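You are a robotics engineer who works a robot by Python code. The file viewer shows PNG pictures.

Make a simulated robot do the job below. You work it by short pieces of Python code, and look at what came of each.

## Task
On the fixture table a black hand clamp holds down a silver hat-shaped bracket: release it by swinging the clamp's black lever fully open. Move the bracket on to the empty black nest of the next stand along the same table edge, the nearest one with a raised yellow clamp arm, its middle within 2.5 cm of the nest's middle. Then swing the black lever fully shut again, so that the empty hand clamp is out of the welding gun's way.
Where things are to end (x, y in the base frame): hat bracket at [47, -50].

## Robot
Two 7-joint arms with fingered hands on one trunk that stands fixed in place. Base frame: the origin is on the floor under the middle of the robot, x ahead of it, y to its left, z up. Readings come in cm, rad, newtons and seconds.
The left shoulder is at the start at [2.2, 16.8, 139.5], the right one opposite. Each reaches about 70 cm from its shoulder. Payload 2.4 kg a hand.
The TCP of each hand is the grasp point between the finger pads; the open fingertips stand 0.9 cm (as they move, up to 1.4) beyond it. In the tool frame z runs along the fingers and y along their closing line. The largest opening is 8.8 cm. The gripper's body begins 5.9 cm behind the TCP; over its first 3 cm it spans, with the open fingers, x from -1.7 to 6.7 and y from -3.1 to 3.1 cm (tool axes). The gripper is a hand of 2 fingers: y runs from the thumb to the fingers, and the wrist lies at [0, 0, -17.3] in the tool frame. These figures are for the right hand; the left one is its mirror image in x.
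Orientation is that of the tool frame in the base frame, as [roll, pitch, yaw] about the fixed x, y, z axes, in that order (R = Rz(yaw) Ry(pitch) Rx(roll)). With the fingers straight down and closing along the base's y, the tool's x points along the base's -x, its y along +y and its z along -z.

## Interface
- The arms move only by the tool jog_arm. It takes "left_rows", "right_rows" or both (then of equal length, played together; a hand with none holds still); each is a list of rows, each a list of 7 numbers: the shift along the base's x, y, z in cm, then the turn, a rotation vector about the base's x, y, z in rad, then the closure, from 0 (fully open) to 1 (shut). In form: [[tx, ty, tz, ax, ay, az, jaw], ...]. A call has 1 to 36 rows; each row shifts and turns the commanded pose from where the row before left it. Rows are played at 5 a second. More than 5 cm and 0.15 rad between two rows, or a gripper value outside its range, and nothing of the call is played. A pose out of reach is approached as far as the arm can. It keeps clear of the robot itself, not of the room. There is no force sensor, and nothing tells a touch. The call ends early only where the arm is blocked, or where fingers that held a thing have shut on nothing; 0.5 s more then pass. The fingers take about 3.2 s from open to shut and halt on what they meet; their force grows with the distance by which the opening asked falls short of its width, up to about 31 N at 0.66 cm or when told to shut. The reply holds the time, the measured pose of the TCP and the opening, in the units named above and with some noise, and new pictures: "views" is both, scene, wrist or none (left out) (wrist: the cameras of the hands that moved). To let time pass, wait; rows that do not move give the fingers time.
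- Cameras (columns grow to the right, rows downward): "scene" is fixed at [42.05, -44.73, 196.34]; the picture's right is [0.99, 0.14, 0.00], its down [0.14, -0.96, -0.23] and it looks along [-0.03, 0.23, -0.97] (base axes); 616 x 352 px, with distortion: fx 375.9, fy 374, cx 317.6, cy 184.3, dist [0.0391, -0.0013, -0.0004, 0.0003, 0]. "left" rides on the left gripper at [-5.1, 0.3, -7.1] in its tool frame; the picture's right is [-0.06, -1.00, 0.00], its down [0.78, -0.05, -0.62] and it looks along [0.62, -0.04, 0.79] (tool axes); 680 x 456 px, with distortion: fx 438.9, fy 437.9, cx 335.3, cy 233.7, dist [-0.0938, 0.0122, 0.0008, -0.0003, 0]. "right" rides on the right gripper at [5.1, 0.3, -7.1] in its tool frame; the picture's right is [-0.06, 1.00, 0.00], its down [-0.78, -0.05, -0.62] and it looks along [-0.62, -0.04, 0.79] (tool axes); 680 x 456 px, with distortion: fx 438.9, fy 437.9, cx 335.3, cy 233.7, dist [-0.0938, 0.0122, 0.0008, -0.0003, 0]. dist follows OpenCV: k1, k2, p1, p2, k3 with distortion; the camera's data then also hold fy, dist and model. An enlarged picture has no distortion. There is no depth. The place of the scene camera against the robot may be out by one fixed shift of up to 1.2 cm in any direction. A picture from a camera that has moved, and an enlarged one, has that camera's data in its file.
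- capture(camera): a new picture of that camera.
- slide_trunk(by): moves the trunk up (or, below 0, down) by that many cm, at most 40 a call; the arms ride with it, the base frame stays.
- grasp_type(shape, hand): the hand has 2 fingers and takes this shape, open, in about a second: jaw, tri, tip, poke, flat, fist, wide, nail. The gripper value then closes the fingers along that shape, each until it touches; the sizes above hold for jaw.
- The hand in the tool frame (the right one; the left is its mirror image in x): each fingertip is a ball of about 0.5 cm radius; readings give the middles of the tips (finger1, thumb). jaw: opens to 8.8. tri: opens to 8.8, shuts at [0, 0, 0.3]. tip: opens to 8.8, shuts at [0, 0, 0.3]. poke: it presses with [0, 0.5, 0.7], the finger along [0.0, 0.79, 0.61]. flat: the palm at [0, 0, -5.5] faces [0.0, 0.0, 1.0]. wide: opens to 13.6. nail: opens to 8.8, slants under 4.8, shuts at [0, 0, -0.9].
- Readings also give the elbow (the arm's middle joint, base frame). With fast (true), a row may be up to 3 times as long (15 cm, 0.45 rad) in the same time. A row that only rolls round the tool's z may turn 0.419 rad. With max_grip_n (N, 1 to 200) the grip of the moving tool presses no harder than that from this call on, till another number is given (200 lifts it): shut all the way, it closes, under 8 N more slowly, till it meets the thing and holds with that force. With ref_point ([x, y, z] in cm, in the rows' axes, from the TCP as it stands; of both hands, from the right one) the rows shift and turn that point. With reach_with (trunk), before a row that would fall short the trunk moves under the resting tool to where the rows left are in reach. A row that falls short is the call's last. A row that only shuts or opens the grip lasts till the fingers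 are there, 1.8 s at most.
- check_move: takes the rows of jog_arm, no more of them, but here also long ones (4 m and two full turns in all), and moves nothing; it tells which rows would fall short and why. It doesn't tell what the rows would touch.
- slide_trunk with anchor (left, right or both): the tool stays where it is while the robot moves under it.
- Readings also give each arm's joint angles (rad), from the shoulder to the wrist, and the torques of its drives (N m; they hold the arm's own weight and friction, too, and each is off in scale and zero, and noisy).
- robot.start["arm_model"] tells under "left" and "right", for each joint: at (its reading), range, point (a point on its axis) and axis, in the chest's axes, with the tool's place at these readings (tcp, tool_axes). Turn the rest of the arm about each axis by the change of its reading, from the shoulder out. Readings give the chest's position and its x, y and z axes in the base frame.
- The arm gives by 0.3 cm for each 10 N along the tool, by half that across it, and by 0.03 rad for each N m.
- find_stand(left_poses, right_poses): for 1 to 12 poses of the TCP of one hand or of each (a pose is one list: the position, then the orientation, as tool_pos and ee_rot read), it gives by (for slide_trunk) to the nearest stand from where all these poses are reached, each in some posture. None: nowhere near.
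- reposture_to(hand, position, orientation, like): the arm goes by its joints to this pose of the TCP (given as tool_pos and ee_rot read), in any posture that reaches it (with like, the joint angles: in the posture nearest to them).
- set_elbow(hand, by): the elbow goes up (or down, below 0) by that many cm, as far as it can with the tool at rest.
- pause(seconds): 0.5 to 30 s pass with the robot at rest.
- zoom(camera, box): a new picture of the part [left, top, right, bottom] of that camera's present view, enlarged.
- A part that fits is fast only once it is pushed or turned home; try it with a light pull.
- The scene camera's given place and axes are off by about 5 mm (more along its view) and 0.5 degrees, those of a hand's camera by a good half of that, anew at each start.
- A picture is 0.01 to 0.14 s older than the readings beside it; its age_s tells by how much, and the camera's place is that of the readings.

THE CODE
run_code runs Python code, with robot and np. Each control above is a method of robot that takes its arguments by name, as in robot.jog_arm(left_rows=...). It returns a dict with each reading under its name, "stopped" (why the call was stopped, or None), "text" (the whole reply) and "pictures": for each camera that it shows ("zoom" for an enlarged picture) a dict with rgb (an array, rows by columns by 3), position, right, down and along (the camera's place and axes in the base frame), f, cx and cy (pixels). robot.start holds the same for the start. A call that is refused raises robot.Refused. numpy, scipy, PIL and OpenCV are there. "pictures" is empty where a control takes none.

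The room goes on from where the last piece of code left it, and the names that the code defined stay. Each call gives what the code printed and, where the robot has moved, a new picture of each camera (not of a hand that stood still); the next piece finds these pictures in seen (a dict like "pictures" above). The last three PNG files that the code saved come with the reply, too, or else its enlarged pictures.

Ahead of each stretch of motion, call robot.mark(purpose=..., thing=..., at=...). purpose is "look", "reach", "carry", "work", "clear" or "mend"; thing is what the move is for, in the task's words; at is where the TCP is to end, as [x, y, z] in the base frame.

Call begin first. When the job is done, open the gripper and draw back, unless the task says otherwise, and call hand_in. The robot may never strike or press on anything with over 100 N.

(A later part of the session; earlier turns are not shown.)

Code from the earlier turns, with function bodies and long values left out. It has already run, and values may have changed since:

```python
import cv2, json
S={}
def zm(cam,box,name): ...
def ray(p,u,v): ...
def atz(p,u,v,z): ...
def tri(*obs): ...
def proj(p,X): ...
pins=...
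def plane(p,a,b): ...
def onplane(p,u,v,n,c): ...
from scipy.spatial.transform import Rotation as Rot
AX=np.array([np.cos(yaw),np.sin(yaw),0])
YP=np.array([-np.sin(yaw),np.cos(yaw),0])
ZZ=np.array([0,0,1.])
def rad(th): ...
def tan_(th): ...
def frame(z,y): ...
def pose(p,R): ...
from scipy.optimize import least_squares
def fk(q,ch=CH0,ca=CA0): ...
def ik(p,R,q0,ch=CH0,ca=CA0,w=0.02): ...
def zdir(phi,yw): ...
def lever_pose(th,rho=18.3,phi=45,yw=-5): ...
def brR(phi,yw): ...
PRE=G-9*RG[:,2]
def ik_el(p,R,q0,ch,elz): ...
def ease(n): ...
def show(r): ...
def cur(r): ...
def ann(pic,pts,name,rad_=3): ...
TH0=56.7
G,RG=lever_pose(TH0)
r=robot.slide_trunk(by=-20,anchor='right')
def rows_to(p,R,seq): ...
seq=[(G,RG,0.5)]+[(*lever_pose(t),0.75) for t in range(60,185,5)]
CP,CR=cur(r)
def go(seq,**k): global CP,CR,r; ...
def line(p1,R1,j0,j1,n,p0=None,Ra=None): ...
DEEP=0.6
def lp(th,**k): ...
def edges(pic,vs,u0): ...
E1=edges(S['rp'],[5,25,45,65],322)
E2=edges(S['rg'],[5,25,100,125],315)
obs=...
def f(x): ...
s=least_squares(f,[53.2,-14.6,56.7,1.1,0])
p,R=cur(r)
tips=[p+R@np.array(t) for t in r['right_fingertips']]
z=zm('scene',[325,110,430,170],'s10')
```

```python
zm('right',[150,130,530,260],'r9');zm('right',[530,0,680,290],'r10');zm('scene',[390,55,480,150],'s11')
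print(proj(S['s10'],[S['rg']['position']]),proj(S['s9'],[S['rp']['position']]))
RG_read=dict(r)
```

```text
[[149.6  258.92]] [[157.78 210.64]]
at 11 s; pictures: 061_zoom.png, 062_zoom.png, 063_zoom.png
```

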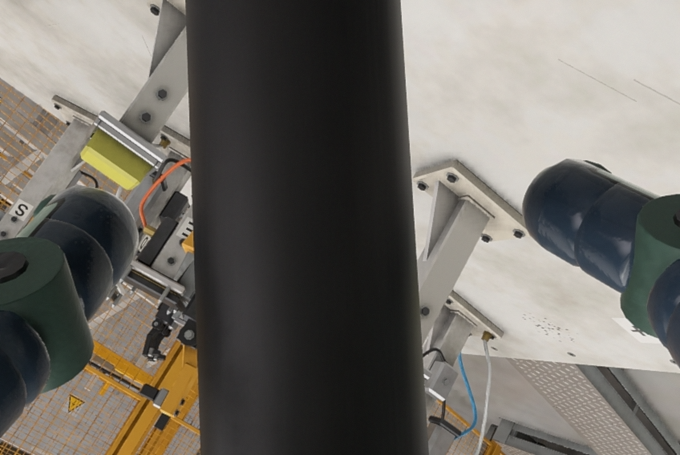

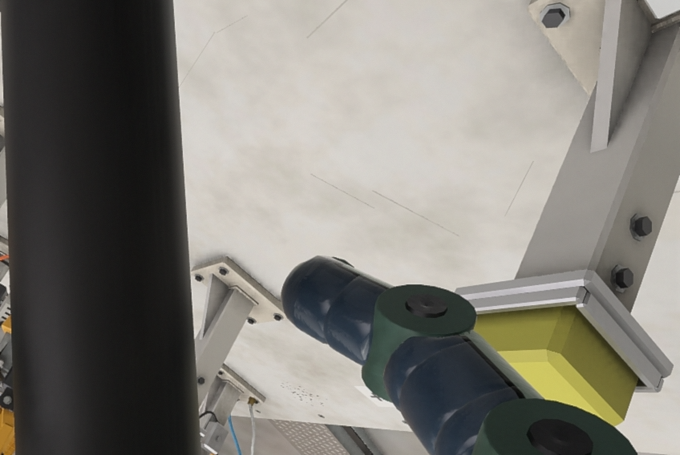

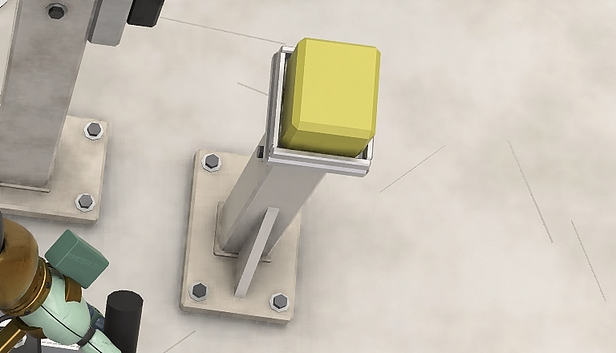

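```python
PTS=[[('s3',*a),('r1',*b)] for a,b in pins]+[
 [('s2',171,290),('right0',408,91)],[('s2',162,54),('right0',492,72)],[('s2',214,48),('r0',325,169)],
 [('s1',146,273),('r3',272,175)],[('s1',150,241),('r3',326,174)],[('s1',127,236),('r3',327,98)],[('s1',278,177),('r4',568,46)],
 [('s11',380,191),('r10',533,162)],[('s11',444,146),('r10',505,215)],[('s11',509,141),('r10',458,235)],[('s11',552,242),('r10',373,190),('r8',604,199)],
 [('s11',280,302),('r10',554,18)],[('s11',272,208),('r10',599,151),('rp',598,65)],[('s11',291,122),('r10',548,361)],
 [('s6',132,23),('r2',26,296)],[('s6',124,118),('r2',22,203)],[('rp',619,108),('r10',643,226)],[('rp',608,135),('r10',624,278)],[('r8',484,345),('r9',452,178)]]
def adj(p,x):
    q=dict(p);B=np.stack([p['right'],p['down'],p['along']],1);x=x[:6] if p['position'][2]>190 else x[6:12]
    q['position']=p['position']+B@x[:3];B=B@Rot.from_rotvec(x[3:6]).as_matrix();q['right'],q['down'],q['along']=B.T;return q
tipsP=[np.array([44.86,-10.33,117.03]),np.array([49.4,-17.33,122.28])];tipsG=tips
known=[('r9',566,203,tipsG[0],.08),('r9',97,230,tipsG[1],.08),('rp',582,177,tipsP[0],.08),('rp',98,206,tipsP[1],.08),('s9',328,128,tipsP[0],.1),('s9',447,270,tipsP[1],.1),('s10',390,280,tipsG[1],.1)]
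lev=obs+[('s1',424,70),('s1',482.5,68),('s1',403,245),('s1',458,248),('s2',425,205),('s2',446,205)]
X0=np.array([tri(*[(S[n],u,v) for n,u,v in o])[0] for o in PTS])
def f(x,usetips=True):
    A={n:adj(S[n],x) for n in S};res=list(x[:12]/np.array([.7,.7,1,.009,.009,.009,.3,.3,.4,.005,.005,.005]))
    X=x[17:].reshape(-1,3)
    for o,Xi in zip(PTS,X):
        for n,u,v in o: res+=list((proj(A[n],Xi)[0]-[u,v])/1.5)
    for n,u,v,Xi,sg in known:
        if n[0]=='r' and not usetips: continue
        o,d=ray(A[n],u,v);res+=list(np.cross(d,Xi-o)/sg)
    c=np.array([x[12],x[13],113.9]);d=rad(x[14])+x[16]*AX
    for i,(p_,u,v) in enumerate(lev):
        o,e=ray(A[p_] if isinstance(p_,str) else adj(p_,x),u,v);n=np.cross(e,d);res.append((abs(n@(o-c))/np.linalg.norm(n)-(x[15] if i<len(lev)-2 else 0.46))/0.03)
    return np.array(res)
for ut in (False,True):
    s=least_squares(f,np.r_[np.zeros(12),53,-14.8,56.7,1.07,0,X0.ravel()],args=(ut,),x_scale='jac')
    print(s.cost,s.x[:17].round(3).tolist());print(s.x[17:].reshape(-1,3)[:13])
CAL=s.x[:12].copy();BA=s.x.copy()
```

```text
1750.8355530315366 [4.937, -3.059, 1.816, -0.029, -0.06, 0.031, -0.942, -0.474, 0.257, -0.007, 0.024, -0.022, 52.7, -15.988, 53.574, 1.002, 0.065]
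[[ 43.65 -43.75 107.75]
 [ 41.06 -46.88 108.36]
 [ 43.76 -54.01 108.54]
 [ 47.67 -54.74 108.18]
 [ 50.21 -51.68 108.25]
 [ 47.63 -44.52 108.  ]
 [ 41.69 -25.11  72.83]
 [ 39.58 -11.74  71.06]
 [ 43.48 -18.73 103.04]
 [ 41.87 -18.29 103.52]
 [ 41.88 -16.9  103.54]
 [ 40.82 -16.37 101.51]
 [ 46.7  -14.84 109.03]]
1781.3910281638534 [5.458, -2.568, 2.836, -0.021, -0.065, 0.027, -0.341, 0.411, 0.406, -0.001, 0.021, -0.022, 52.617, -15.322, 53.589, 1.002, 0.067]
[[ 43.8  -43.16 108.6 ]
 [ 41.29 -46.24 109.19]
 [ 43.95 -53.25 109.34]
 [ 47.76 -53.94 109.  ]
 [ 50.23 -50.94 109.07]
 [ 47.69 -43.91 108.85]
 [ 41.6  -24.78  74.69]
 [ 39.48 -11.74  73.13]
 [ 43.48 -18.72 104.22]
 [ 41.91 -18.3  104.71]
 [ 41.91 -16.94 104.74]
 [ 40.86 -16.43 102.78]
 [ 46.65 -14.93 110.03]]
at 11 s; pictures: none, as the robot has not moved
```

```python
for o in PTS[12:]: print(o,tri(*[(S[n],u,v) for n,u,v in o]))
for ut in (False,True):
    s=least_squares(f,np.r_[np.zeros(12),53,-14.8,56.7,1.07,0,X0.ravel()],args=(ut,),x_scale='jac',loss='cauchy',f_scale=2.5,max_nfev=60)
    print(s.cost,s.x[:17].round(3).tolist());print(s.x[17:].reshape(-1,3)[:13]);print(s.fun.round(1))
CAL=s.x[:12].copy();BA=s.x.copy()
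```

```text
[('s1', 278, 177), ('r4', 568, 46)] (array([ 47.24, -15.17, 109.39]), [0.16, 0.16])
[('s11', 380, 191), ('r10', 533, 162)] (array([84.75, 24.13, 63.66]), [0.1, 0.1])
[('s11', 444, 146), ('r10', 505, 215)] (array([91.02, 30.12, 63.67]), [0.08, 0.08])
[('s11', 509, 141), ('r10', 458, 235)] (array([97.67, 31.57, 63.7 ]), [0.13, 0.13])
[('s11', 552, 242), ('r10', 373, 190), ('r8', 604, 199)] (array([98.  , 14.91, 70.98]), [2.31, 2.86, 3.78])
[('s11', 280, 302), ('r10', 554, 18)] (array([74.95,  9.78, 65.64]), [0.08, 0.08])
[('s11', 272, 208), ('r10', 599, 151), ('rp', 598, 65)] (array([70.72, 14.2 , 76.86]), [0.07, 0.04, 0.07])
[('s11', 291, 122), ('r10', 548, 361)] (array([67.33, 12.62, 95.27]), [0.15, 0.15])
[('s6', 132, 23), ('r2', 26, 296)] (array([ 67.61, -27.41,  85.74]), [5.55, 5.55])
[('s6', 124, 118), ('r2', 22, 203)] (array([ 74.08, -32.12,  66.37]), [0.01, 0.01])
[('rp', 619, 108), ('r10', 643, 226)] (array([68.59, 17.75, 81.28]), [0.09, 0.09])
[('rp', 608, 135), ('r10', 624, 278)] (array([68.31, 17.32, 85.9 ]), [0.12, 0.12])
[('r8', 484, 345), ('r9', 452, 178)] (array([139.02,  25.5 ,  65.84]), [0.01, 0.01])
178.22753877912334 [-0.0, -0.0, 0.0, 0.0, -0.0, -0.0, 0.0, 0.0, 0.0, -0.0, -0.0, 0.0, 53.0, -14.8, 56.7, 1.07, -0.0]
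[[ 44.66 -44.36 106.61]
 [ 42.03 -47.61 107.06]
 [ 44.76 -55.15 107.19]
 [ 48.74 -55.91 106.93]
 [ 51.35 -52.72 107.11]
 [ 48.69 -45.18 106.98]
 [ 44.54 -23.38  65.94]
 [ 42.2   -9.13  64.99]
 [ 44.28 -18.7  102.96]
 [ 42.58 -18.31 103.58]
 [ 42.57 -16.93 103.68]
 [ 41.58 -16.28 101.54]
 [ 47.24 -15.17 109.39]]
[ -0.   -0.    0.    0.   -0.   -0.    0.    0.    0.   -0.   -0.    0.    0.5  -0.8  -1.4  -0.2  -0.    0.   -0.1  -0.   -0.    0.1   0.2   0.1
   0.2  -0.3  -0.4  -0.2   0.3  -0.5  -0.7  -0.2   0.1  -0.3  -0.5  -0.2  -0.3   1.8   0.6   0.1   0.2   1.4   0.5  -0.   -0.   -0.9  -0.9   0.1
  -0.1  -1.1  -2.1   0.2  -0.1  -0.9  -1.7   0.2   0.    0.3   0.5  -0.   -0.3  -2.6  -5.6   0.3   0.2   0.6   0.6   0.4   0.2   0.5   0.4   0.2
   0.3   0.7   0.6   0.5  -8.5  19.  -19.2  -0.3  27.    9.6   0.1   0.6   0.5   0.5   0.1   0.5   0.5  -0.2   0.1   0.4   0.8   1.    1.9   0.9
 -16.7  27.2  67.4  -1.4  -0.    0.    0.    0.    0.4  -0.5  -0.8   0.7   0.5  -0.5  -1.1   0.9  -0.1   0.    0.   -0.    1.2  -0.6  -0.2   1.4
   0.3   0.3   1.5  -0.7   0.    1.6  -1.2   1.5  -0.9   1.3  -0.7   1.4  -0.4   5.1  -0.8   5.1  -0.7  -0.1   3.5   2.    0.1   1.7  -3.6   2.5
  -3.6   3.8  -6.2   5. ]
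215.68327216916003 [-0.0, -0.0, 0.0, 0.0, -0.0, -0.0, 0.0, 0.0, 0.0, -0.0, -0.0, 0.0, 53.0, -14.8, 56.7, 1.07, -0.0]
[[ 44.66 -44.36 106.61]
 [ 42.03 -47.61 107.06]
 [ 44.76 -55.15 107.19]
 [ 48.74 -55.91 106.93]
 [ 51.35 -52.72 107.11]
 [ 48.69 -45.18 106.98]
 [ 44.54 -23.38  65.94]
 [ 42.2   -9.13  64.99]
 [ 44.28 -18.7  102.96]
 [ 42.58 -18.31 103.58]
 [ 42.57 -16.93 103.68]
 [ 41.58 -16.28 101.54]
 [ 47.24 -15.17 109.39]]
[ -0.   -0.    0.    0.   -0.   -0.    0.    0.    0.   -0.   -0.    0.    0.5  -0.8  -1.4  -0.2  -0.    0.   -0.1  -0.   -0.    0.1   0.2   0.1
   0.2  -0.3  -0.4  -0.2   0.3  -0.5  -0.7  -0.2   0.1  -0.3  -0.5  -0.2  -0.3   1.8   0.6   0.1   0.2   1.4   0.5  -0.   -0.   -0.9  -0.9   0.1
  -0.1  -1.1  -2.1   0.2  -0.1  -0.9  -1.7   0.2   0.    0.3   0.5  -0.   -0.3  -2.6  -5.6   0.3   0.2   0.6   0.6   0.4   0.2   0.5   0.4   0.2
   0.3   0.7   0.6   0.5  -8.5  19.  -19.2  -0.3  27.    9.6   0.1   0.6   0.5   0.5   0.1   0.5   0.5  -0.2   0.1   0.4   0.8   1.    1.9   0.9
 -16.7  27.2  67.4  -1.4  -0.    0.    0.    0.    0.4  -0.5  -0.8   0.7   0.5  -0.5  -1.1   0.9  -0.1   0.    0.   -0.    5.2  -5.8   2.    1.
  -6.3   3.7   3.6  -4.2  -1.1  -0.2  -3.1   3.4   1.2  -0.6  -0.2   1.4   0.3   0.3   1.5  -0.7   0.    1.6  -1.2   1.5  -0.9   1.3  -0.7   1.4
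  -0.4   5.1  -0.8   5.1  -0.7  -0.1   3.5   2.    0.1   1.7  -3.6   2.5  -3.6   3.8  -6.2   5. ]
at 11 s; pictures: none, as the robot has not moved
```

```python
PTS[16]=[('s11',552,242),('r10',373,190)];PTS[20]=[('s6',179,126),('r2',26,296)]
X0=np.array([tri(*[(S[n],u,v) for n,u,v in o])[0] for o in PTS])
for ut in (False,True):
    s=least_squares(f,np.r_[np.zeros(12),53,-14.8,56.7,1.07,0,X0.ravel()],args=(ut,),x_scale='jac')
    print(s.cost,s.x[:17].round(3).tolist());print(s.x[17:].reshape(-1,3)[:13]);print(s.fun[-44:].round(1))
    if not ut: BA0=s.x.copy()
CAL=s.x[:12].copy();BA=s.x.copy()
```

```text
16.94557734876107 [-0.41, -0.814, 0.592, -0.008, 0.007, -0.003, 0.094, 0.247, 0.568, 0.005, -0.0, -0.002, 53.139, -14.64, 56.091, 1.066, -0.01]
[[ 44.85 -44.15 106.48]
 [ 42.23 -47.4  106.97]
 [ 44.96 -54.91 107.05]
 [ 48.96 -55.68 106.73]
 [ 51.56 -52.49 106.89]
 [ 48.87 -44.99 106.82]
 [ 45.09 -23.16  64.54]
 [ 42.69  -8.89  63.62]
 [ 44.49 -18.65 102.74]
 [ 42.79 -18.27 103.38]
 [ 42.78 -16.91 103.47]
 [ 41.82 -16.29 101.3 ]
 [ 47.38 -15.11 109.2 ]]
[ 0.5 -0.6 -0.2  0.3  0.7 -0.7 -0.3  0.4 -0.1  0.   0.1 -0.   0.7 -0.1 -0.  -0.1  0.2  0.1  0.2 -0.4 -0.1 -0.8 -0.2 -0.6 -0.3 -0.6 -0.3 -0.2 -0.3
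  0.8  0.5  0.9  0.5  0.2  1.3  0.3 -0.3  0.2 -0.9 -0.3  0.3 -0.2 -0.8 -0.5]
23.395379974204157 [-0.333, -0.78, 0.351, -0.009, 0.005, -0.005, -0.082, 0.493, 0.36, 0.004, 0.001, -0.003, 53.123, -14.897, 56.02, 1.071, -0.011]
[[ 44.87 -44.26 106.86]
 [ 42.26 -47.51 107.34]
 [ 45.01 -55.   107.42]
 [ 49.   -55.76 107.11]
 [ 51.59 -52.57 107.27]
 [ 48.89 -45.08 107.2 ]
 [ 45.03 -23.35  65.15]
 [ 42.6   -9.14  64.28]
 [ 44.44 -18.82 103.16]
 [ 42.75 -18.45 103.79]
 [ 42.74 -17.09 103.89]
 [ 41.78 -16.47 101.73]
 [ 47.33 -15.28 109.59]]
[ 1.4 -0.7  1.4  0.1 -1.4  0.1 -1.   0.4 -0.5  0.1  1.2 -1.1  0.9 -0.5 -0.2  0.1  0.2  0.1  0.3 -0.4 -0.1 -0.9 -0.1 -0.7 -0.2 -0.7 -0.3 -0.2 -0.3
  0.9  0.6  1.1  0.6  0.3  1.5  0.4 -0.3  0.2 -1.1 -0.4  0.  -0.3 -0.8 -0.5]
at 11 s; pictures: none, as the robot has not moved
```

```python
CAL=(BA[:12]+BA0[:12])/2
for B in (BA0,BA):
    o,d=ray(adj(S['s2'],B),434,232);c=np.array([B[12],B[13],113.9]);n=tan_(B[14]);print(o+d*(n@(c-o))/(n@d))
HUB=np.array([54.85,-24.85,98.75]);TH0=56.1
print(CR.T@(lp(TH0)[0]-CP))
go([(*lp(TH0),0.62),(*lp(TH0),1.0)]);print(r['right_fingertips'])
```

```text
[ 55.09 -24.45  99.03]
[ 55.06 -24.55  99.3 ]
[ 0.15 -0.13 -0.07]
t 12.9 stop None pos [54.35, -14.52, 113.1] rot [-2.501, 0.497, -2.222] w 1.0
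 q [1.449, 0.67, -1.093, 1.714, -2.344, 1.515, 1.695] tau [9.5, 2.87, 3.56, 2.86, 1.23, 2.41, 0.06] elb [25.88, -31.78, 116.57] chest [2.61, 0.07, 119.43]
 err [ 0.8   0.31 -0.41] [0.002, -0.003, 0.003]
[[-0.08, 0.0, -0.14], [-0.03, -0.54, -0.12]]
at 13 s; pictures: scene, right
```

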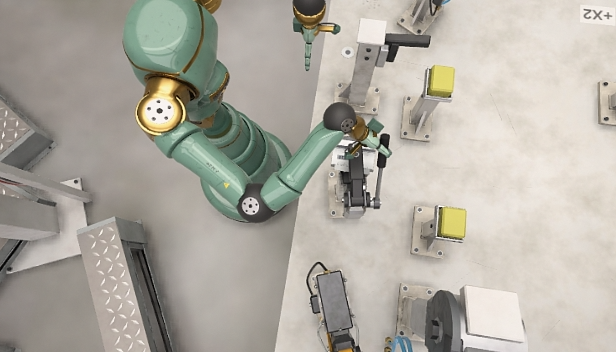

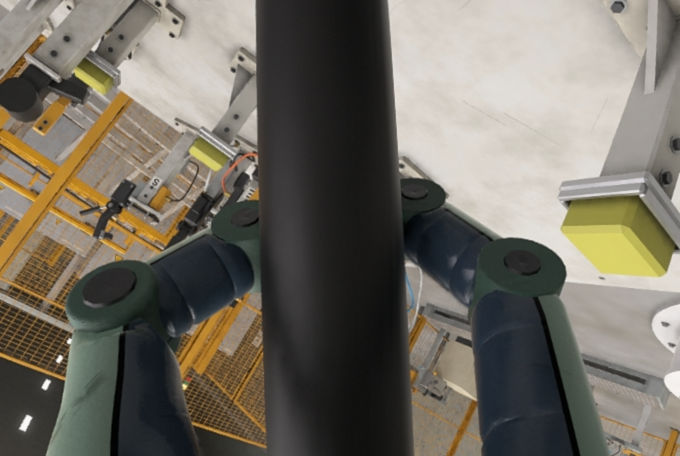

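```python
def force(r):
    q=np.array(r['right_joint angles']);p,R,P,A=fk(q,np.array(r['chest position']),np.array(r['chest axes']).T)
    tau=np.array(r['right_joint torques']);J=np.array([np.cross(A[i],(p-P[i])/100) for i in range(7)])
    return tau,J,R,P,A
def wristF(r,ref):
    out=[]
    for x in (r,ref):
        tau,J,R,P,A=force(x)
        F=-np.linalg.solve((J@R)[4:6,:2],tau[4:6]-np.array([-0.03,-0.03]))-(R.T@np.array([0,0,-1.9]))[:2];out.append(F)
    return out[0]-out[1]
print('hooked',wristF(r,RG_read))
HUB=np.array([55.0,-24.65,99.05]);DEEP=0.1;RHO=18.0
def lp(th,**k):
    p,R=lever_pose(th,rho=RHO,**k);return p+DEEP*R[:,2],R
print(CR.T@(lp(TH0)[0]-CP))
robot.mark(purpose='mend',thing="grip on the clamp's black lever",at=[float(a) for a in lp(TH0)[0]])
go([(CP,CR,0.82),(*lp(TH0),0.80)]);print(r['right_fingertips'],wristF(r,RG_read))
```

```text
hooked [-15.56  -6.63]
[-0.14 -0.08 -0.41]
t 14.4 stop None pos [53.45, -14.83, 113.65] rot [-2.499, 0.496, -2.223] w 1.87
 q [1.454, 0.675, -1.089, 1.724, -2.335, 1.529, 1.695] tau [9.44, 0.41, 3.45, 0.59, -0.21, -0.08, 0.06] elb [26.0, -31.75, 116.87] chest [1.72, -0.1, 119.58]
 err [ 0.07 -0.07 -0.27] [-0.0, -0.004, 0.001]
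[[-0.04, 1.53, 0.37], [0.03, -1.5, 0.34]] [-0.26 -0.15]
at 14 s; pictures: scene, right
```

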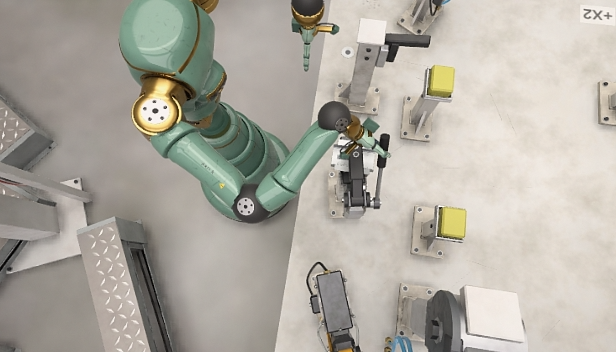

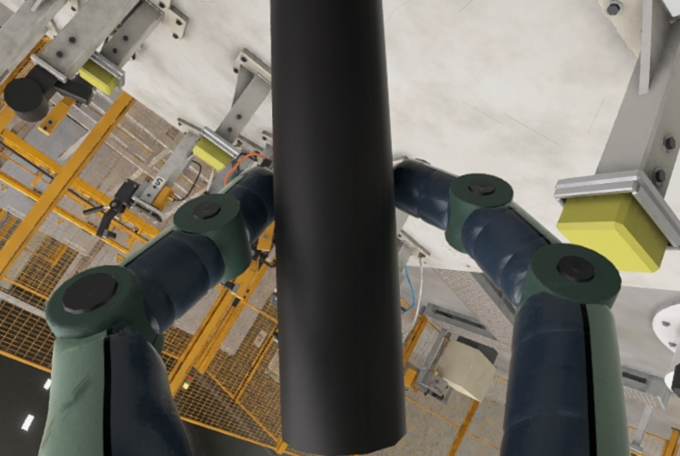

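```python
TH=TH0
def swing(t1,n,j=0.81,**k):
    global TH
    go([(*lp(TH+s*(t1-TH),**k),j) for s in ease(n)[1:]]);TH=t1
    print(r['right_fingertips'],'F',wristF(r,RG_read))
robot.mark(purpose='work',thing="clamp's black lever",at=[float(a) for a in lp(84)[0]])
swing(84,9)
zm('scene',[320,125,440,225],'s12');
```

```text
t 16.6 stop stopped in row 8 (right hand): the arm was blocked; the commanded pose is now the measured one pos [53.93, -18.96, 115.09] rot [-2.77, 0.7, -2.693] w 1.75
 q [1.408, 0.728, -0.953, 1.669, -2.311, 1.536, 1.974] tau [9.57, 3.31, 3.53, -0.75, -0.88, 0.56, 0.04] elb [24.75, -33.07, 116.19] chest [1.73, 0.13, 119.59]
 err [-0.82  3.84 -1.79] [-0.182, 0.025, 0.177]
t: 16.6
left_tool_pos: [32.55, 8.16, 114.56]
left_ee_rot: [-3.142, -0.002, -3.142]
left_width: 8.8
left_shape: jaw
left_fingertips: [[-0.02, 4.84, 0.34], [-0.04, -5.01, 0.33]]
left_joint angles: [1.691, 0.62, -1.157, 2.009, -1.318, 1.953, -0.12]
left_joint torques: [5.35, -0.38, 3.04, -2.22, -0.04, 0.06, 0.1]
left_elbow: [26.65, 30.47, 122.26]
right_tool_pos: [53.93, -18.96, 115.09]
right_ee_rot: [-2.77, 0.7, -2.693]
right_width: 1.75
right_shape: jaw
right_fingertips: [[-0.02, 1.05, 0.16], [-0.05, -1.66, 0.43]]
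right_joint angles: [1.408, 0.728, -0.953, 1.669, -2.311, 1.536, 1.974]
right_joint torques: [9.57, 3.31, 3.53, -0.75, -0.88, 0.56, 0.04]
right_elbow: [24.75, -33.07, 116.19]
right joints allow a turn about the tool's z of: [1.396, -5.236]
trunk travel left (down, up): [-42.3, 42.7]
chest position: [1.73, 0.13, 119.59]
chest axes: [[0.9983, -0.0004, -0.0577], [0.0003, 1.0, -0.0011], [0.0577, 0.0011, 0.9983]]
stopped in row 8 (right hand): the arm was blocked; the commanded pose is now the measured one
[[-0.02, 1.05, 0.16], [-0.05, -1.66, 0.43]] F [-2.2   5.19]
at 17 s; pictures: scene, right, 069_zoom.png
```

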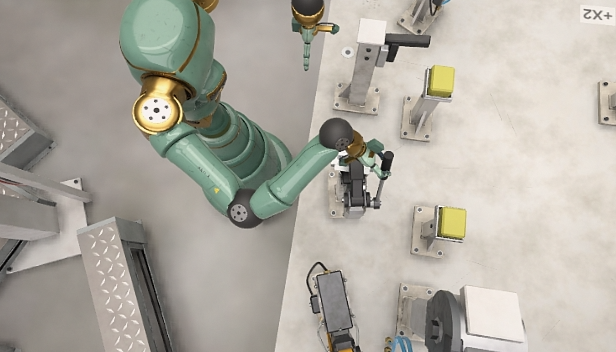

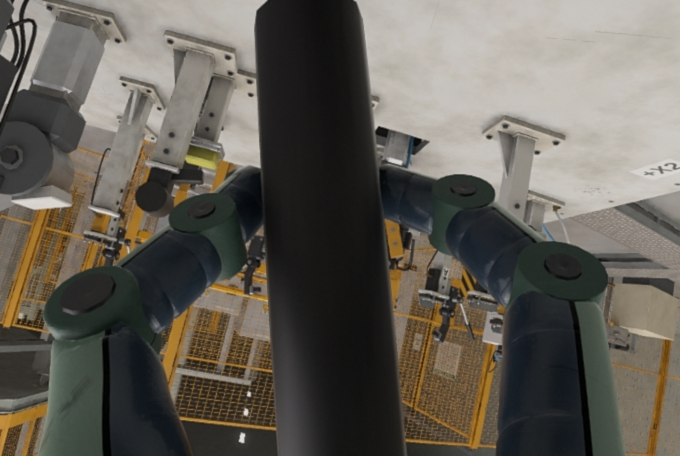

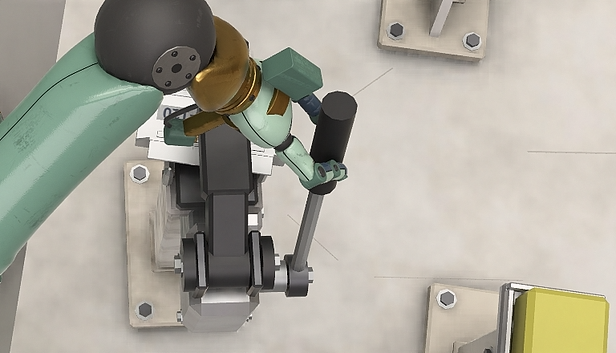

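```python
RB=dict(r);S['rb']=seen['right']
zm('scene',[315,130,405,185],'s13');zm('scene',[315,165,405,222],'s14')
def fitlever(ob,rad0=1.07):
    def f(x):
        c=np.array([x[0],x[1],x[4]]);d=rad(x[2])+x[3]*AX;res=[]
        for n_,u,v,rr in ob:
            o,e=ray(adj(S[n_],CAL),u,v);n=np.cross(e,d);res.append(abs(n@(o-c))/np.linalg.norm(n)-rr)
        return res+[(c-CP)@d,0.3*x[3]]
    th=np.degrees(np.arctan2((CP-HUB)[2],(CP-HUB)@YP))
    s=least_squares(f,[CP[0],CP[1],th,0,CP[2]]);return s.x,s.fun
ob=[('rb',256.5,40,1.07),('rb',364.5,40,1.07),('rb',260.5,150,1.07),('rb',372,90,1.07),('rb',276,420,1.07),('rb',402,420,1.07),('s12',322,108,1.07),('s12',357,110,1.07),('s12',292,266,.46),('s12',305,268,.46)]
print(fitlever(ob))
for x in (RG_read,RB):
    tau,J,R,P,A=force(x);print(tau)
print(J)
```

```text
(array([ 53.98, -19.17,  71.72,  -0.01, 115.16]), array([ 0.01, -0.  ,  0.02,  0.04,  0.  , -0.  , -0.04, -0.03,  0.02,  0.02, -0.  , -0.  ]))
[ 8.94  0.08  3.34  0.59 -0.24 -0.12  0.05]
[ 9.57  3.31  3.53 -0.75 -0.88  0.56  0.04]
[[ 0.04  0.    0.5 ]
 [-0.02 -0.5   0.01]
 [ 0.02 -0.05  0.32]
 [-0.12  0.25  0.1 ]
 [-0.08  0.13 -0.09]
 [-0.1  -0.12 -0.08]
 [ 0.   -0.    0.  ]]
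at 17 s; pictures: 071_zoom.png, 072_zoom.png
```

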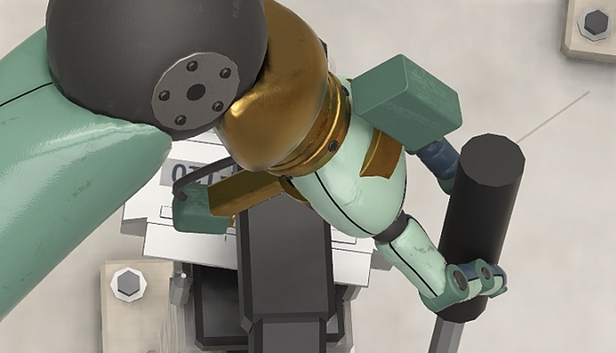

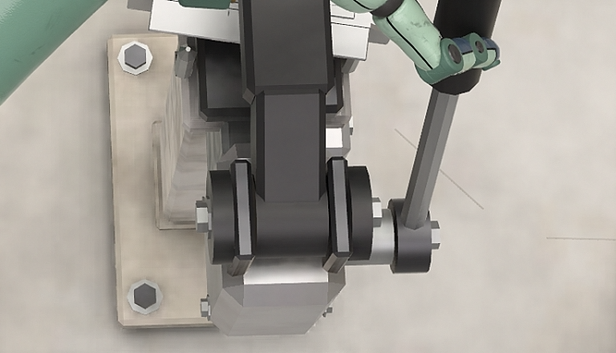

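```python
def state(r):
    p,R=cur(r);tp=p+R@np.mean(r['right_fingertips'],0)*1-R[:,2]*0.4;d=tp-HUB
    return 'pinch th %.1f rho %.2f ax %.2f'%(np.degrees(np.arctan2(d[2],d@YP))%360,np.hypot(d[2],d@YP),d@AX)
print(state(r))
RHO=17.2
go(line(*lp(74.5),0.81,0.81,4));TH=74.5
print(r['right_fingertips'],'F',wristF(r,RG_read),state(r))
zm('scene',[315,145,425,222],'s15');
```

```text
pinch th 71.2 rho 17.14 ax -0.13
t 17.9 stop None pos [54.34, -19.73, 115.55] rot [-2.784, 0.718, -2.7] w 1.55
 q [1.407, 0.744, -0.937, 1.653, -2.299, 1.511, 1.953] tau [9.88, 4.98, 4.28, -2.26, -1.73, 0.47, 0.0] elb [24.77, -33.5, 116.15] chest [1.73, 0.24, 119.57]
 err [ 0.04  0.4  -0.  ] [0.004, -0.003, 0.008]
[[-0.01, 1.81, 0.47], [0.07, -1.12, 0.17]] F [-0.03  9.56] pinch th 72.1 rho 17.28 ax 0.09
at 18 s; pictures: scene, right, 074_zoom.png
```

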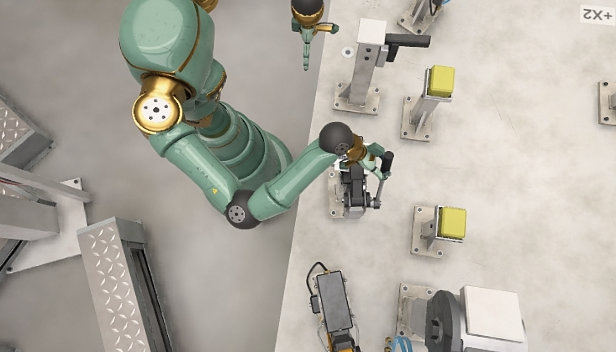

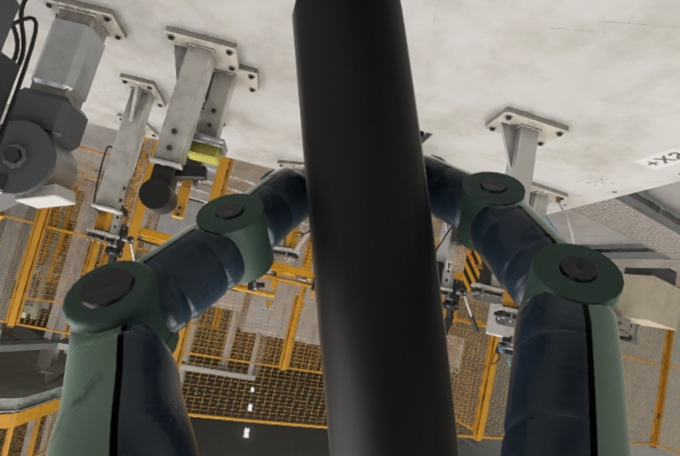

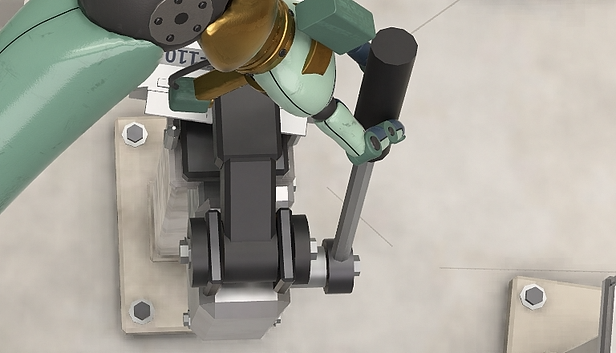

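```python
def lever_from_tip(n,u,v):
    o,d=ray(adj(S[n],CAL),u,v)
    best=min(np.arange(40,200,0.1),key=lambda t:np.linalg.norm(np.cross(d,HUB+21.5*rad(t)-o)))
    return round(best,1),round(float(np.linalg.norm(np.cross(d,HUB+21.5*rad(best)-o))),2)
print(lever_from_tip('s1',453,69),lever_from_tip('s13',492,156),lever_from_tip('s15',394,46))
swing(81,7);print(state(r))
zm('scene',[315,145,425,222],'s16');
```

```text
(np.float64(55.2), 0.15) (np.float64(70.4), 0.14) (np.float64(70.9), 0.16)
t 19.7 stop None pos [54.9, -21.55, 115.81] rot [-2.928, 0.758, -2.917] w 1.66
 q [1.395, 0.757, -0.89, 1.614, -2.29, 1.51, 2.053] tau [10.56, 6.05, 4.8, -1.25, -1.5, 0.8, -0.02] elb [24.2, -33.69, 116.36] chest [1.89, 0.16, 119.47]
 err [ 0.28  0.45 -0.16] [0.002, 0.004, 0.005]
[[0.04, 1.36, 0.43], [0.03, -1.41, 0.33]] F [-1.38  9.33]
pinch th 79.7 rho 17.03 ax 0.38
at 20 s; pictures: scene, right, 077_zoom.png
```

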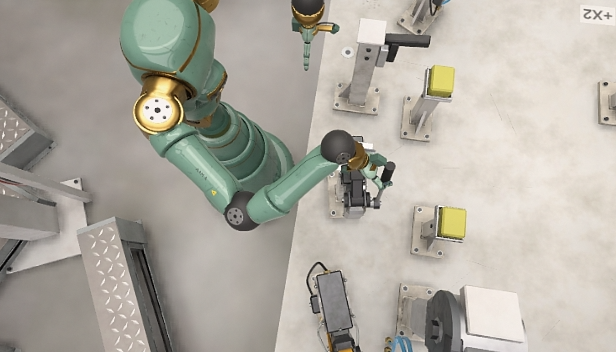

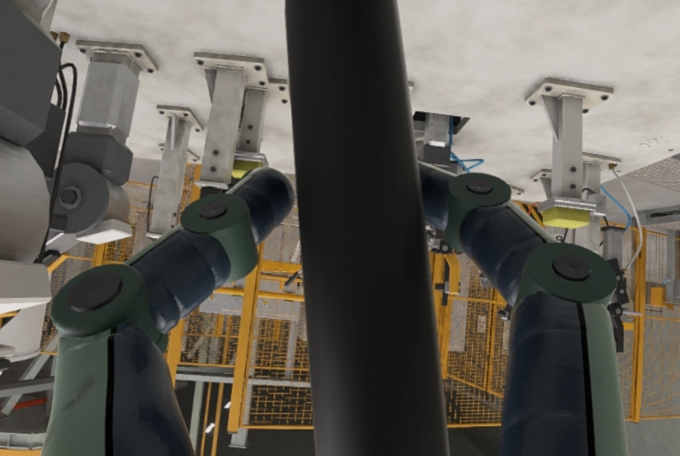

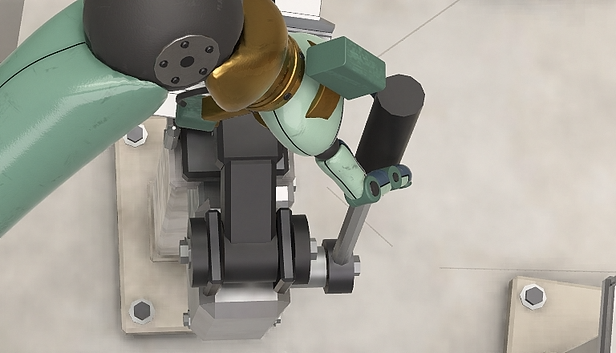

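```python
print(lever_from_tip('s16',401,95))
robot.mark(purpose='work',thing="clamp's black lever",at=[float(a) for a in lp(102)[0]])
swing(102,13);print(state(r))
zm('scene',[315,145,425,240],'s17');
```

```text
(np.float64(78.1), 0.15)
t 22.8 stop None pos [56.15, -27.69, 115.64] rot [2.879, 0.75, 2.683] w 1.7
 q [1.326, 0.812, -0.75, 1.491, -2.274, 1.447, 2.337] tau [8.39, 8.5, 4.29, -1.11, -1.35, 1.45, -0.04] elb [23.29, -35.01, 115.46] chest [2.07, 0.31, 119.43]
 err [ 0.48  0.49 -0.16] [0.002, -0.001, 0.002]
[[0.01, 1.39, 0.23], [0.03, -1.41, 0.33]] F [-1.9  11.69]
pinch th 100.8 rho 16.96 ax 0.52
at 23 s; pictures: scene, right, 080_zoom.png
```

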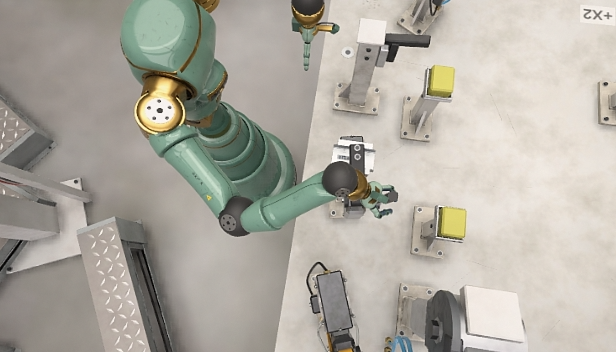

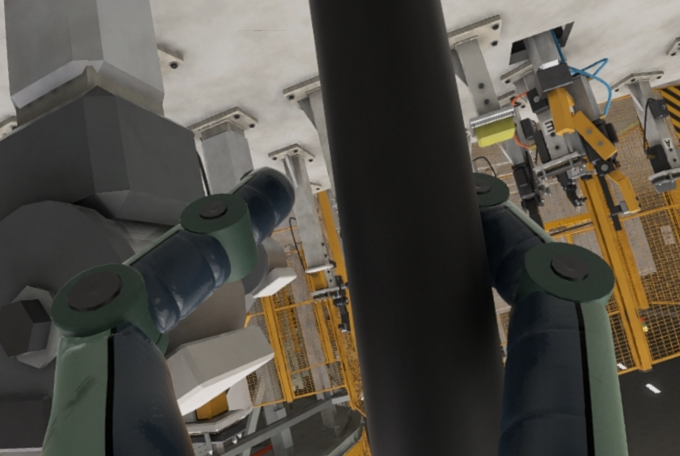

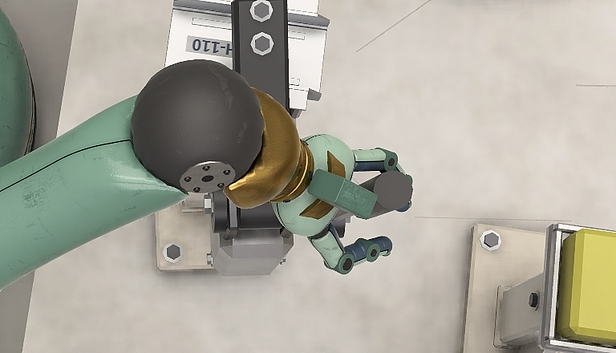

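```python
print(lever_from_tip('s17',394,190))
S['rc']=seen['right']
ob=[('rc',311.5,10,1.07),('rc',442,10,1.07),('rc',331,170,1.07),('rc',470,160,1.07),('rc',363,400,1.07),('s17',394,171,1.07),('s17',394,209,1.07),('s17',413,190,1.07)]
x,fn=fitlever(ob);print(x,fn);p,R=cur(r);c=R.T@(x[[0,1,4]]-p);d=R.T@rad(x[2]);print('in tool',c-d*c[0]/d[0],d,(x[[0,1,4]]-HUB)@AX)
PIV=tri((adj(S['s2'],CAL),224,211),(adj(S['r0'],CAL),206,218))[0];B0=tri((adj(S['s1'],CAL),278,177),(adj(S['r4'],CAL),568,46))[0]
PIV=PIV+AX*((B0-PIV)@AX);print(PIV,B0)
for a in (0,3,6,10,15,20,30,40): print(a,proj(adj(S['s17'],CAL),PIV+Rot.from_rotvec(AX*np.radians(a)).apply([B0-PIV,B0-PIV+2.1*YP])).ravel())
zm('scene',[310,125,412,183],'s18');
```

```text
(np.float64(95.8), 0.1)
[ 48.13 -26.26 100.68  -0.12 115.56] [-0.01  0.    0.   -0.    0.01 -0.   -0.    0.01 -0.   -0.03]
in tool [  0.    -0.65 -10.78] [-0.75  0.02 -0.66] -7.039928653627147
[ 49.14 -25.59 105.57] [ 47.37 -15.23 109.38]
0 [256.57  33.16 255.     2.55]
3 [257.63  33.76 256.22   2.44]
6 [258.7   34.85 257.47   2.9 ]
10 [260.14  37.05 259.16   4.4 ]
15 [261.97  41.05 261.31   7.73]
20 [263.8   46.43 263.49  12.73]
30 [267.42  61.29 267.87  27.73]
40 [270.88  81.41 272.12  49.31]
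at 23 s; pictures: 082_zoom.png
```

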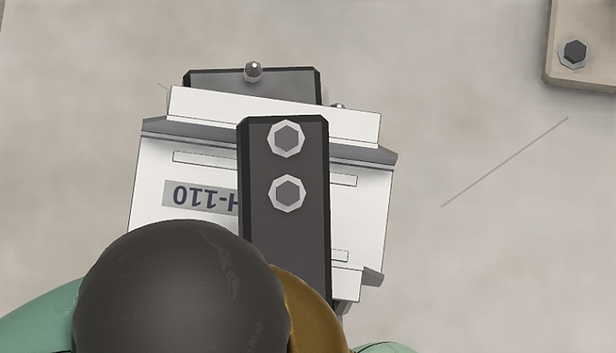

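```python
def fit2(ob,th0):
    def f(x):
        c=HUB+x[1]*AX;d=rad(x[0]);res=[]
        for n_,u,v in ob:
            o,e=ray(adj(S[n_],CAL),u,v);n=np.cross(e,d);res.append(abs(n@(o-c))/np.linalg.norm(n)-1.07)
        return res
    s=least_squares(f,[th0,0]);p,R=cur(r);c=R.T@(HUB+s.x[1]*AX-p);d=R.T@rad(s.x[0])
    print('lever',s.x,'res',s.fun,'in tool',c-d*c[0]/d[0],'rho',-c[0]/d[0],'dir',d,'tan',R.T@tan_(s.x[0]));return s.x
fit2([o[:3] for o in ob],96.5)
def lp2(th,al,be,oy=1.5,oz=-1.5,rho=17.8,lead=0.45):
    a,b=np.radians([al,be]);n=np.cos(a)*AX+np.sin(a)*tan_(th)
    z=np.cos(b)*n-np.sin(b)*rad(th);x=-(np.sin(b)*n+np.cos(b)*rad(th));R=np.stack([x,np.cross(z,x),z],1)
    return HUB+rho*rad(th)+lead*tan_(th)-R@np.array([0,oy,oz]),R
# spheres for the hand, boxes for the room
def hand_sph(half=1.4):
    L=[((0,s*half,0.3),.6) for s in (1,-1)]+[((0,s*(half*.6+1.9),-1),.8) for s in (1,-1)]+[((0,s*3.8,-3),.9) for s in (1,-1)]+[((0,s*1.5,-7),1.9) for s in (1,-1)]
    L+=[((0,0,-9.5),2.7),((0,0,-12.5),3.4),((0,0,-17.3),3.6),((3,0,-7.6),1.2),((5.4,0.3,-7.6),1.7)];return L
def box_d(P,c,B,h):
    q=np.abs(B.T@(P-c))-h;return np.linalg.norm(np.maximum(q,0))+min(q.max(),0)
BL=np.stack([AX,YP,ZZ],1);BM=Rot.from_euler('z',19,degrees=True).as_matrix();NM=np.array([46.9,-50.0,105.6])
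def clear(p,R,arm,half=1.4,extra=[]):
    Ba=Rot.from_rotvec(AX*np.radians(arm)).as_matrix()@BL
    boxes={'arm':(PIV+Ba@[0,7,2.2],Ba,np.array([1.7,6.6,2.0])),'pad':(PIV+Ba@[0,11.6,-1.5],Ba,np.array([1.5,1.8,2.5])),'body':(PIV+[0,0,-5],BL,np.array([3.7,3.8,7.3])),'M':(NM+[0,0,-4],BM,np.array([4,6.6,5.5]))}
    return {k:round(min(box_d(p+R@np.array(c),*b)-rr for c,rr in hand_sph(half)+extra),1) for k,b in boxes.items()}
def AB(th): return np.interp(th,[96,130,150,176],[22,18,22,45]),np.interp(th,[96,130,150,176],[41,33,22,-15])
print(CP,lp2(96.5,*AB(96.5))[0],Rot.from_matrix(lp2(96.5,*AB(96.5))[1]@CR.T).as_rotvec())
for th in range(100,180,10):
    p,R=lp2(th,*AB(th));arm=min(0.011*(th-56)**2,125);print(th,round(arm),p,{k:float(v) for k,v in clear(p,R,arm).items()})
print(robot.check_move(right_rows=rows_to(CP,CR,[(*lp2(t,*AB(t)),.81) for t in range(100,180,4)]))['text'])
```

```text
lever [95.49 -0.31] res [-0.05  0.02  0.03 -0.02  0.07 -0.36  0.09 -0.44] in tool [ 0.   1.2 -2.1] rho 18.386837724111267 dir [-0.72  0.1  -0.69] tan [-0.36 -0.9   0.24]
[ 55.67 -28.18 115.8 ] [ 56.18 -28.66 115.5 ] [-0.09 -0.03  0.06]
100 21 [ 56.38 -29.64 115.24] {'arm': 5.0, 'pad': 10.7, 'body': 7.1, 'M': 13.3}
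110 32 [ 56.91 -32.34 114.14] {'arm': 5.2, 'pad': 11.5, 'body': 6.2, 'M': 10.6}
120 45 [ 57.41 -34.82 112.58] {'arm': 5.6, 'pad': 12.2, 'body': 5.7, 'M': 8.1}
130 60 [ 57.85 -37.   110.6 ] {'arm': 6.2, 'pad': 12.5, 'body': 6.0, 'M': 6.1}
140 78 [ 58.19 -38.91 108.27] {'arm': 6.3, 'pad': 12.0, 'body': 6.3, 'M': 3.4}
150 97 [ 58.43 -40.41 105.62] {'arm': 6.2, 'pad': 11.0, 'body': 7.0, 'M': 0.9}
160 119 [ 58.43 -41.71 102.72] {'arm': 4.5, 'pad': 8.6, 'body': 6.4, 'M': -1.2}
170 125 [ 58.24 -42.5   99.65] {'arm': 3.7, 'pad': 6.3, 'body': 5.8, 'M': -2.3}
every row is in reach
right fingertips at the last pose, as now bent (base frame): [[59.4, -42.6, 98.5], [57.5, -43.0, 96.5]]
at 23 s; pictures: scene
```

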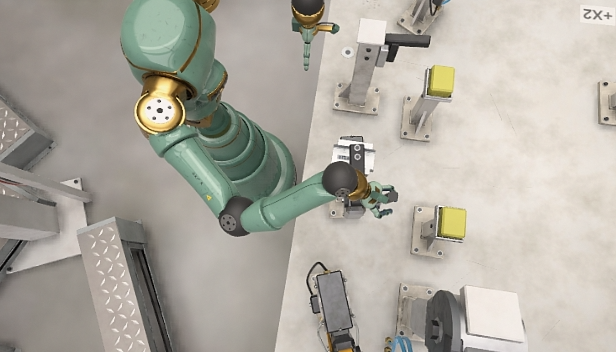

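```python
def AB(th): return np.interp(th,[96,130,150,176],[20,16,16,20]),np.interp(th,[96,130,150,176],[43,26,10,-12])
def L2(th): return lp2(th,*AB(th),oy=1.3,oz=-1.6,rho=np.interp(th,[96,150],[18.2,17.5]))
for th in range(100,185,10):
    p,R=L2(th);arm=min(0.013*(th-56)**2,125);print(th,round(arm),p,{k:float(v) for k,v in clear(p,R,arm).items()})
print(robot.check_move(right_rows=rows_to(CP,CR,[(*L2(t),.81) for t in range(100,180,4)]))['text'])
TH=95.5
def swing2(t1,n,j=0.81):
    global TH
    p0,R0_=L2(TH);dp=CP-p0;dr=Rot.from_matrix(CR@R0_.T).as_rotvec();seq=[]
    for s in ease(n)[1:]:
        p,R=L2(TH+s*(t1-TH));w=max(0,1-2*s);seq.append((p+w*dp,Rot.from_rotvec(w*dr).as_matrix()@R,j))
    go(seq);TH=t1;print(r['right_fingertips'],'F',wristF(r,RG_read))
robot.mark(purpose='work',thing="clamp's black lever",at=[float(a) for a in L2(125)[0]])
swing2(125,18)
zm('scene',[305,130,435,270],'s19');
```

```text
100 25 [ 56.54 -29.48 115.53] {'arm': 5.3, 'pad': 10.5, 'body': 7.4, 'M': 13.6}
110 38 [ 57.12 -32.21 114.38] {'arm': 5.0, 'pad': 10.7, 'body': 6.1, 'M': 10.8}
120 53 [ 57.66 -34.69 112.78] {'arm': 4.9, 'pad': 10.8, 'body': 5.1, 'M': 8.3}
130 71 [ 58.13 -36.87 110.77] {'arm': 5.0, 'pad': 10.6, 'body': 5.0, 'M': 5.8}
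140 92 [ 58.53 -38.75 108.44] {'arm': 4.7, 'pad': 9.7, 'body': 5.2, 'M': 2.9}
150 115 [ 58.83 -40.21 105.81] {'arm': 4.1, 'pad': 8.4, 'body': 5.8, 'M': -0.6}
160 125 [ 59.01 -41.36 102.98] {'arm': 4.6, 'pad': 8.8, 'body': 5.9, 'M': -2.9}
170 125 [ 59.06 -42.02  99.96] {'arm': 5.7, 'pad': 10.1, 'body': 5.7, 'M': -2.4}
180 125 [ 59.02 -42.05  96.84] {'arm': 6.7, 'pad': 11.4, 'body': 5.5, 'M': -2.0}
every row is in reach
right fingertips at the last pose, as now bent (base frame): [[60.0, -42.1, 99.2], [59.1, -42.4, 96.6]]
t 26.7 stop None pos [58.22, -35.56, 112.04] rot [2.337, 0.699, 2.376] w 1.71
 q [1.103, 0.892, -0.51, 1.19, -1.895, 1.009, 2.004] tau [4.07, 6.37, 1.84, -1.61, -0.89, 0.68, -0.06] elb [20.31, -37.23, 112.58] chest [1.74, 0.07, 119.47]
 err [0.32 0.26 0.22] [0.001, -0.004, 0.001]
[[0.01, 1.39, 0.23], [0.03, -1.41, 0.33]] F [-2.25  7.96]
at 27 s; pictures: scene, right, 087_zoom.png
```

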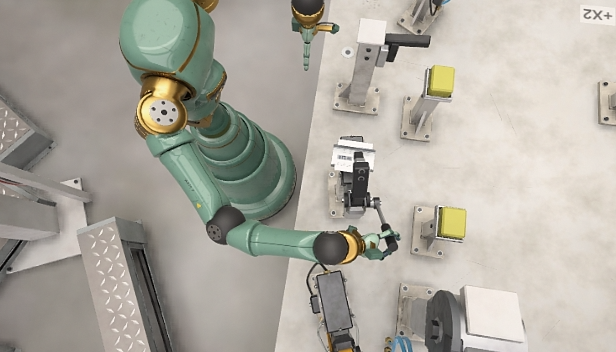

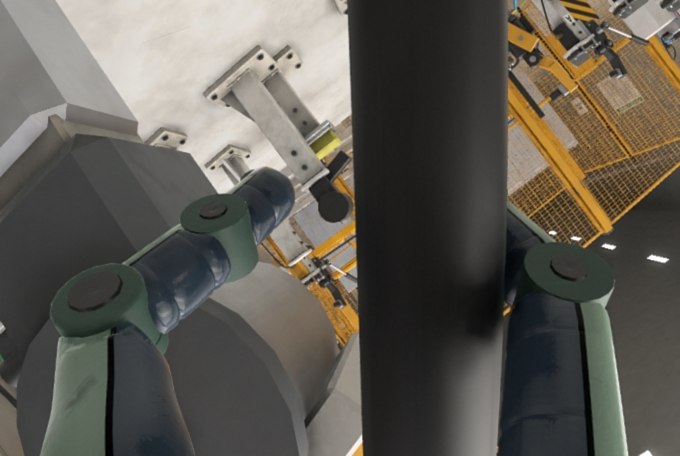

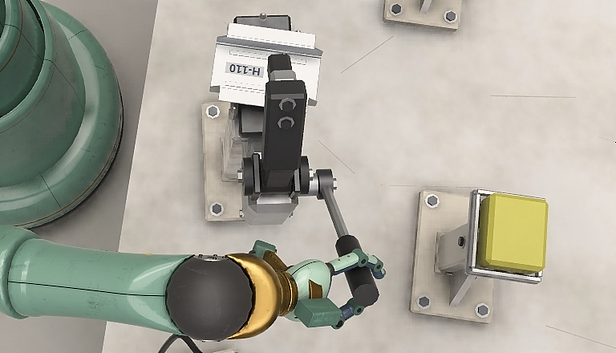

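```python
S['rd']=seen['right']
print(lever_from_tip('s19',366,294))
fit2([('rd',349,20),('rd',507,20),('rd',355,200),('rd',507,180),('rd',362,420),('s19',379,291),('s19',336,247)],124)
def arm_angle(n,u,v):
    a=np.arange(0,160,0.5);e=[np.linalg.norm(proj(adj(S[n],CAL),PIV+Rot.from_rotvec(AX*np.radians(t)).apply(B0-PIV))[0]-[u,v]) for t in a];return a[np.argmin(e)],min(e)
print(arm_angle('s19',286,124))
for th in (140,150,160,170,180):
    for rho in (17.5,15.5):
        print(th,rho,[(al,be,float(clear(*lp2(th,al,be,1.3,-1.6,rho),120)['M']),float(min(clear(*lp2(th,al,be,1.3,-1.6,rho),min(120,(th-80)*1.4)).values()))) for al in (15,30,42) for be in (-30,-10,15,35)])
```

```text
(np.float64(124.7), 0.1)
lever [125.19   0.  ] res [-0.    0.06  0.03  0.04  0.06 -0.01 -0.04] in tool [ 0.    1.3  -2.01] rho 18.076129643826896 dir [-0.88 -0.   -0.47] tan [-0.13 -0.96  0.25]
(np.float64(57.5), np.float64(0.4933417448720095))
140 17.5 [(15, -30, 3.8, 1.0), (15, -10, 2.5, 2.5), (15, 15, 2.6, 2.6), (15, 35, 3.7, 3.7), (30, -30, 4.4, -0.5), (30, -10, 3.6, 2.1), (30, 15, 3.6, 3.6), (30, 35, 4.3, 4.3), (42, -30, 4.3, -1.0), (42, -10, 4.2, 1.5), (42, 15, 4.2, 2.9), (42, 35, 4.3, 4.3)]
140 15.5 [(15, -30, 4.9, 0.1), (15, -10, 3.5, 1.6), (15, 15, 2.1, 2.1), (15, 35, 3.0, 3.0), (30, -30, 5.3, -1.5), (30, -10, 4.4, 0.6), (30, 15, 3.6, 2.0), (30, 35, 3.7, 3.7), (42, -30, 4.9, -2.6), (42, -10, 4.7, -0.1), (42, 15, 4.5, 1.3), (42, 35, 4.5, 3.2)]
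150 17.5 [(15, -30, 2.6, 1.7), (15, -10, 0.3, 0.3), (15, 15, -0.4, -0.4), (15, 35, 1.0, 1.0), (30, -30, 3.3, -0.1), (30, -10, 1.9, 1.9), (30, 15, 1.6, 1.6), (30, 35, 2.3, 2.3), (42, -30, 3.7, -0.5), (42, -10, 2.7, 2.0), (42, 15, 2.4, 2.4), (42, 35, 2.9, 2.9)]
150 15.5 [(15, -30, 4.1, 0.7), (15, -10, 1.9, 1.9), (15, 15, -1.0, -1.0), (15, 35, -0.0, -0.0), (30, -30, 4.5, -0.8), (30, -10, 3.1, 1.6), (30, 15, 1.5, 1.5), (30, 35, 1.9, 1.9), (42, -30, 4.5, -1.7), (42, -10, 3.7, 0.7), (42, 15, 2.6, 2.2), (42, 35, 2.6, 2.6)]
160 17.5 [(15, -30, 1.8, 1.8), (15, -10, -1.0, -1.0), (15, 15, -3.5, -3.5), (15, 35, -2.8, -2.8), (30, -30, 2.5, 0.9), (30, -10, -0.1, -0.1), (30, 15, -1.0, -1.0), (30, 35, -0.6, -0.6), (42, -30, 3.0, -0.2), (42, -10, 1.2, 1.2), (42, 15, 0.7, 0.7), (42, 35, 1.1, 1.1)]
160 15.5 [(15, -30, 3.4, 1.2), (15, -10, 0.8, 0.8), (15, 15, -3.6, -3.6), (15, 35, -3.4, -3.4), (30, -30, 3.9, -0.3), (30, -10, 1.6, 1.6), (30, 15, -1.6, -1.6), (30, 35, -1.2, -1.2), (42, -30, 4.2, -1.7), (42, -10, 2.6, 1.3), (42, 15, 0.4, 0.4), (42, 35, 0.6, 0.6)]
170 17.5 [(15, -30, 1.3, 1.3), (15, -10, -1.9, -1.9), (15, 15, -5.4, -5.4), (15, 35, -5.4, -5.4), (30, -30, 1.7, 1.7), (30, -10, -1.6, -1.6), (30, 15, -4.3, -4.3), (30, 35, -3.5, -3.5), (42, -30, 2.2, 0.1), (42, -10, -1.2, -1.2), (42, 15, -2.3, -2.3), (42, 35, -2.4, -2.4)]
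170 15.5 [(15, -30, 2.9, 1.6), (15, -10, 0.0, 0.0), (15, 15, -5.1, -5.1), (15, 35, -5.8, -5.8), (30, -30, 3.4, 0.4), (30, -10, 0.4, 0.4), (30, 15, -3.9, -3.9), (30, 35, -3.1, -3.1), (42, -30, 3.7, -0.8), (42, -10, 0.7, 0.7), (42, 15, -2.5, -2.5), (42, 35, -2.2, -2.2)]
180 17.5 [(15, -30, 1.0, 1.0), (15, -10, -2.3, -2.3), (15, 15, -5.2, -5.2), (15, 35, -6.6, -6.6), (30, -30, 1.0, 1.0), (30, -10, -2.5, -2.5), (30, 15, -5.6, -5.6), (30, 35, -6.8, -6.8), (42, -30, 1.3, 1.3), (42, -10, -2.4, -2.4), (42, 15, -3.4, -3.4), (42, 35, -4.5, -4.5)]
180 15.5 [(15, -30, 2.8, 1.9), (15, -10, -0.4, -0.4), (15, 15, -5.6, -5.6), (15, 35, -7.0, -7.0), (30, -30, 3.0, 1.2), (30, -10, -0.5, -0.5), (30, 15, -5.6, -5.6), (30, 35, -6.8, -6.8), (42, -30, 3.2, 0.2), (42, -10, -0.5, -0.5), (42, 15, -3.0, -3.0), (42, 35, -4.5, -4.5)]
at 27 s; pictures: none, as the robot has not moved
```

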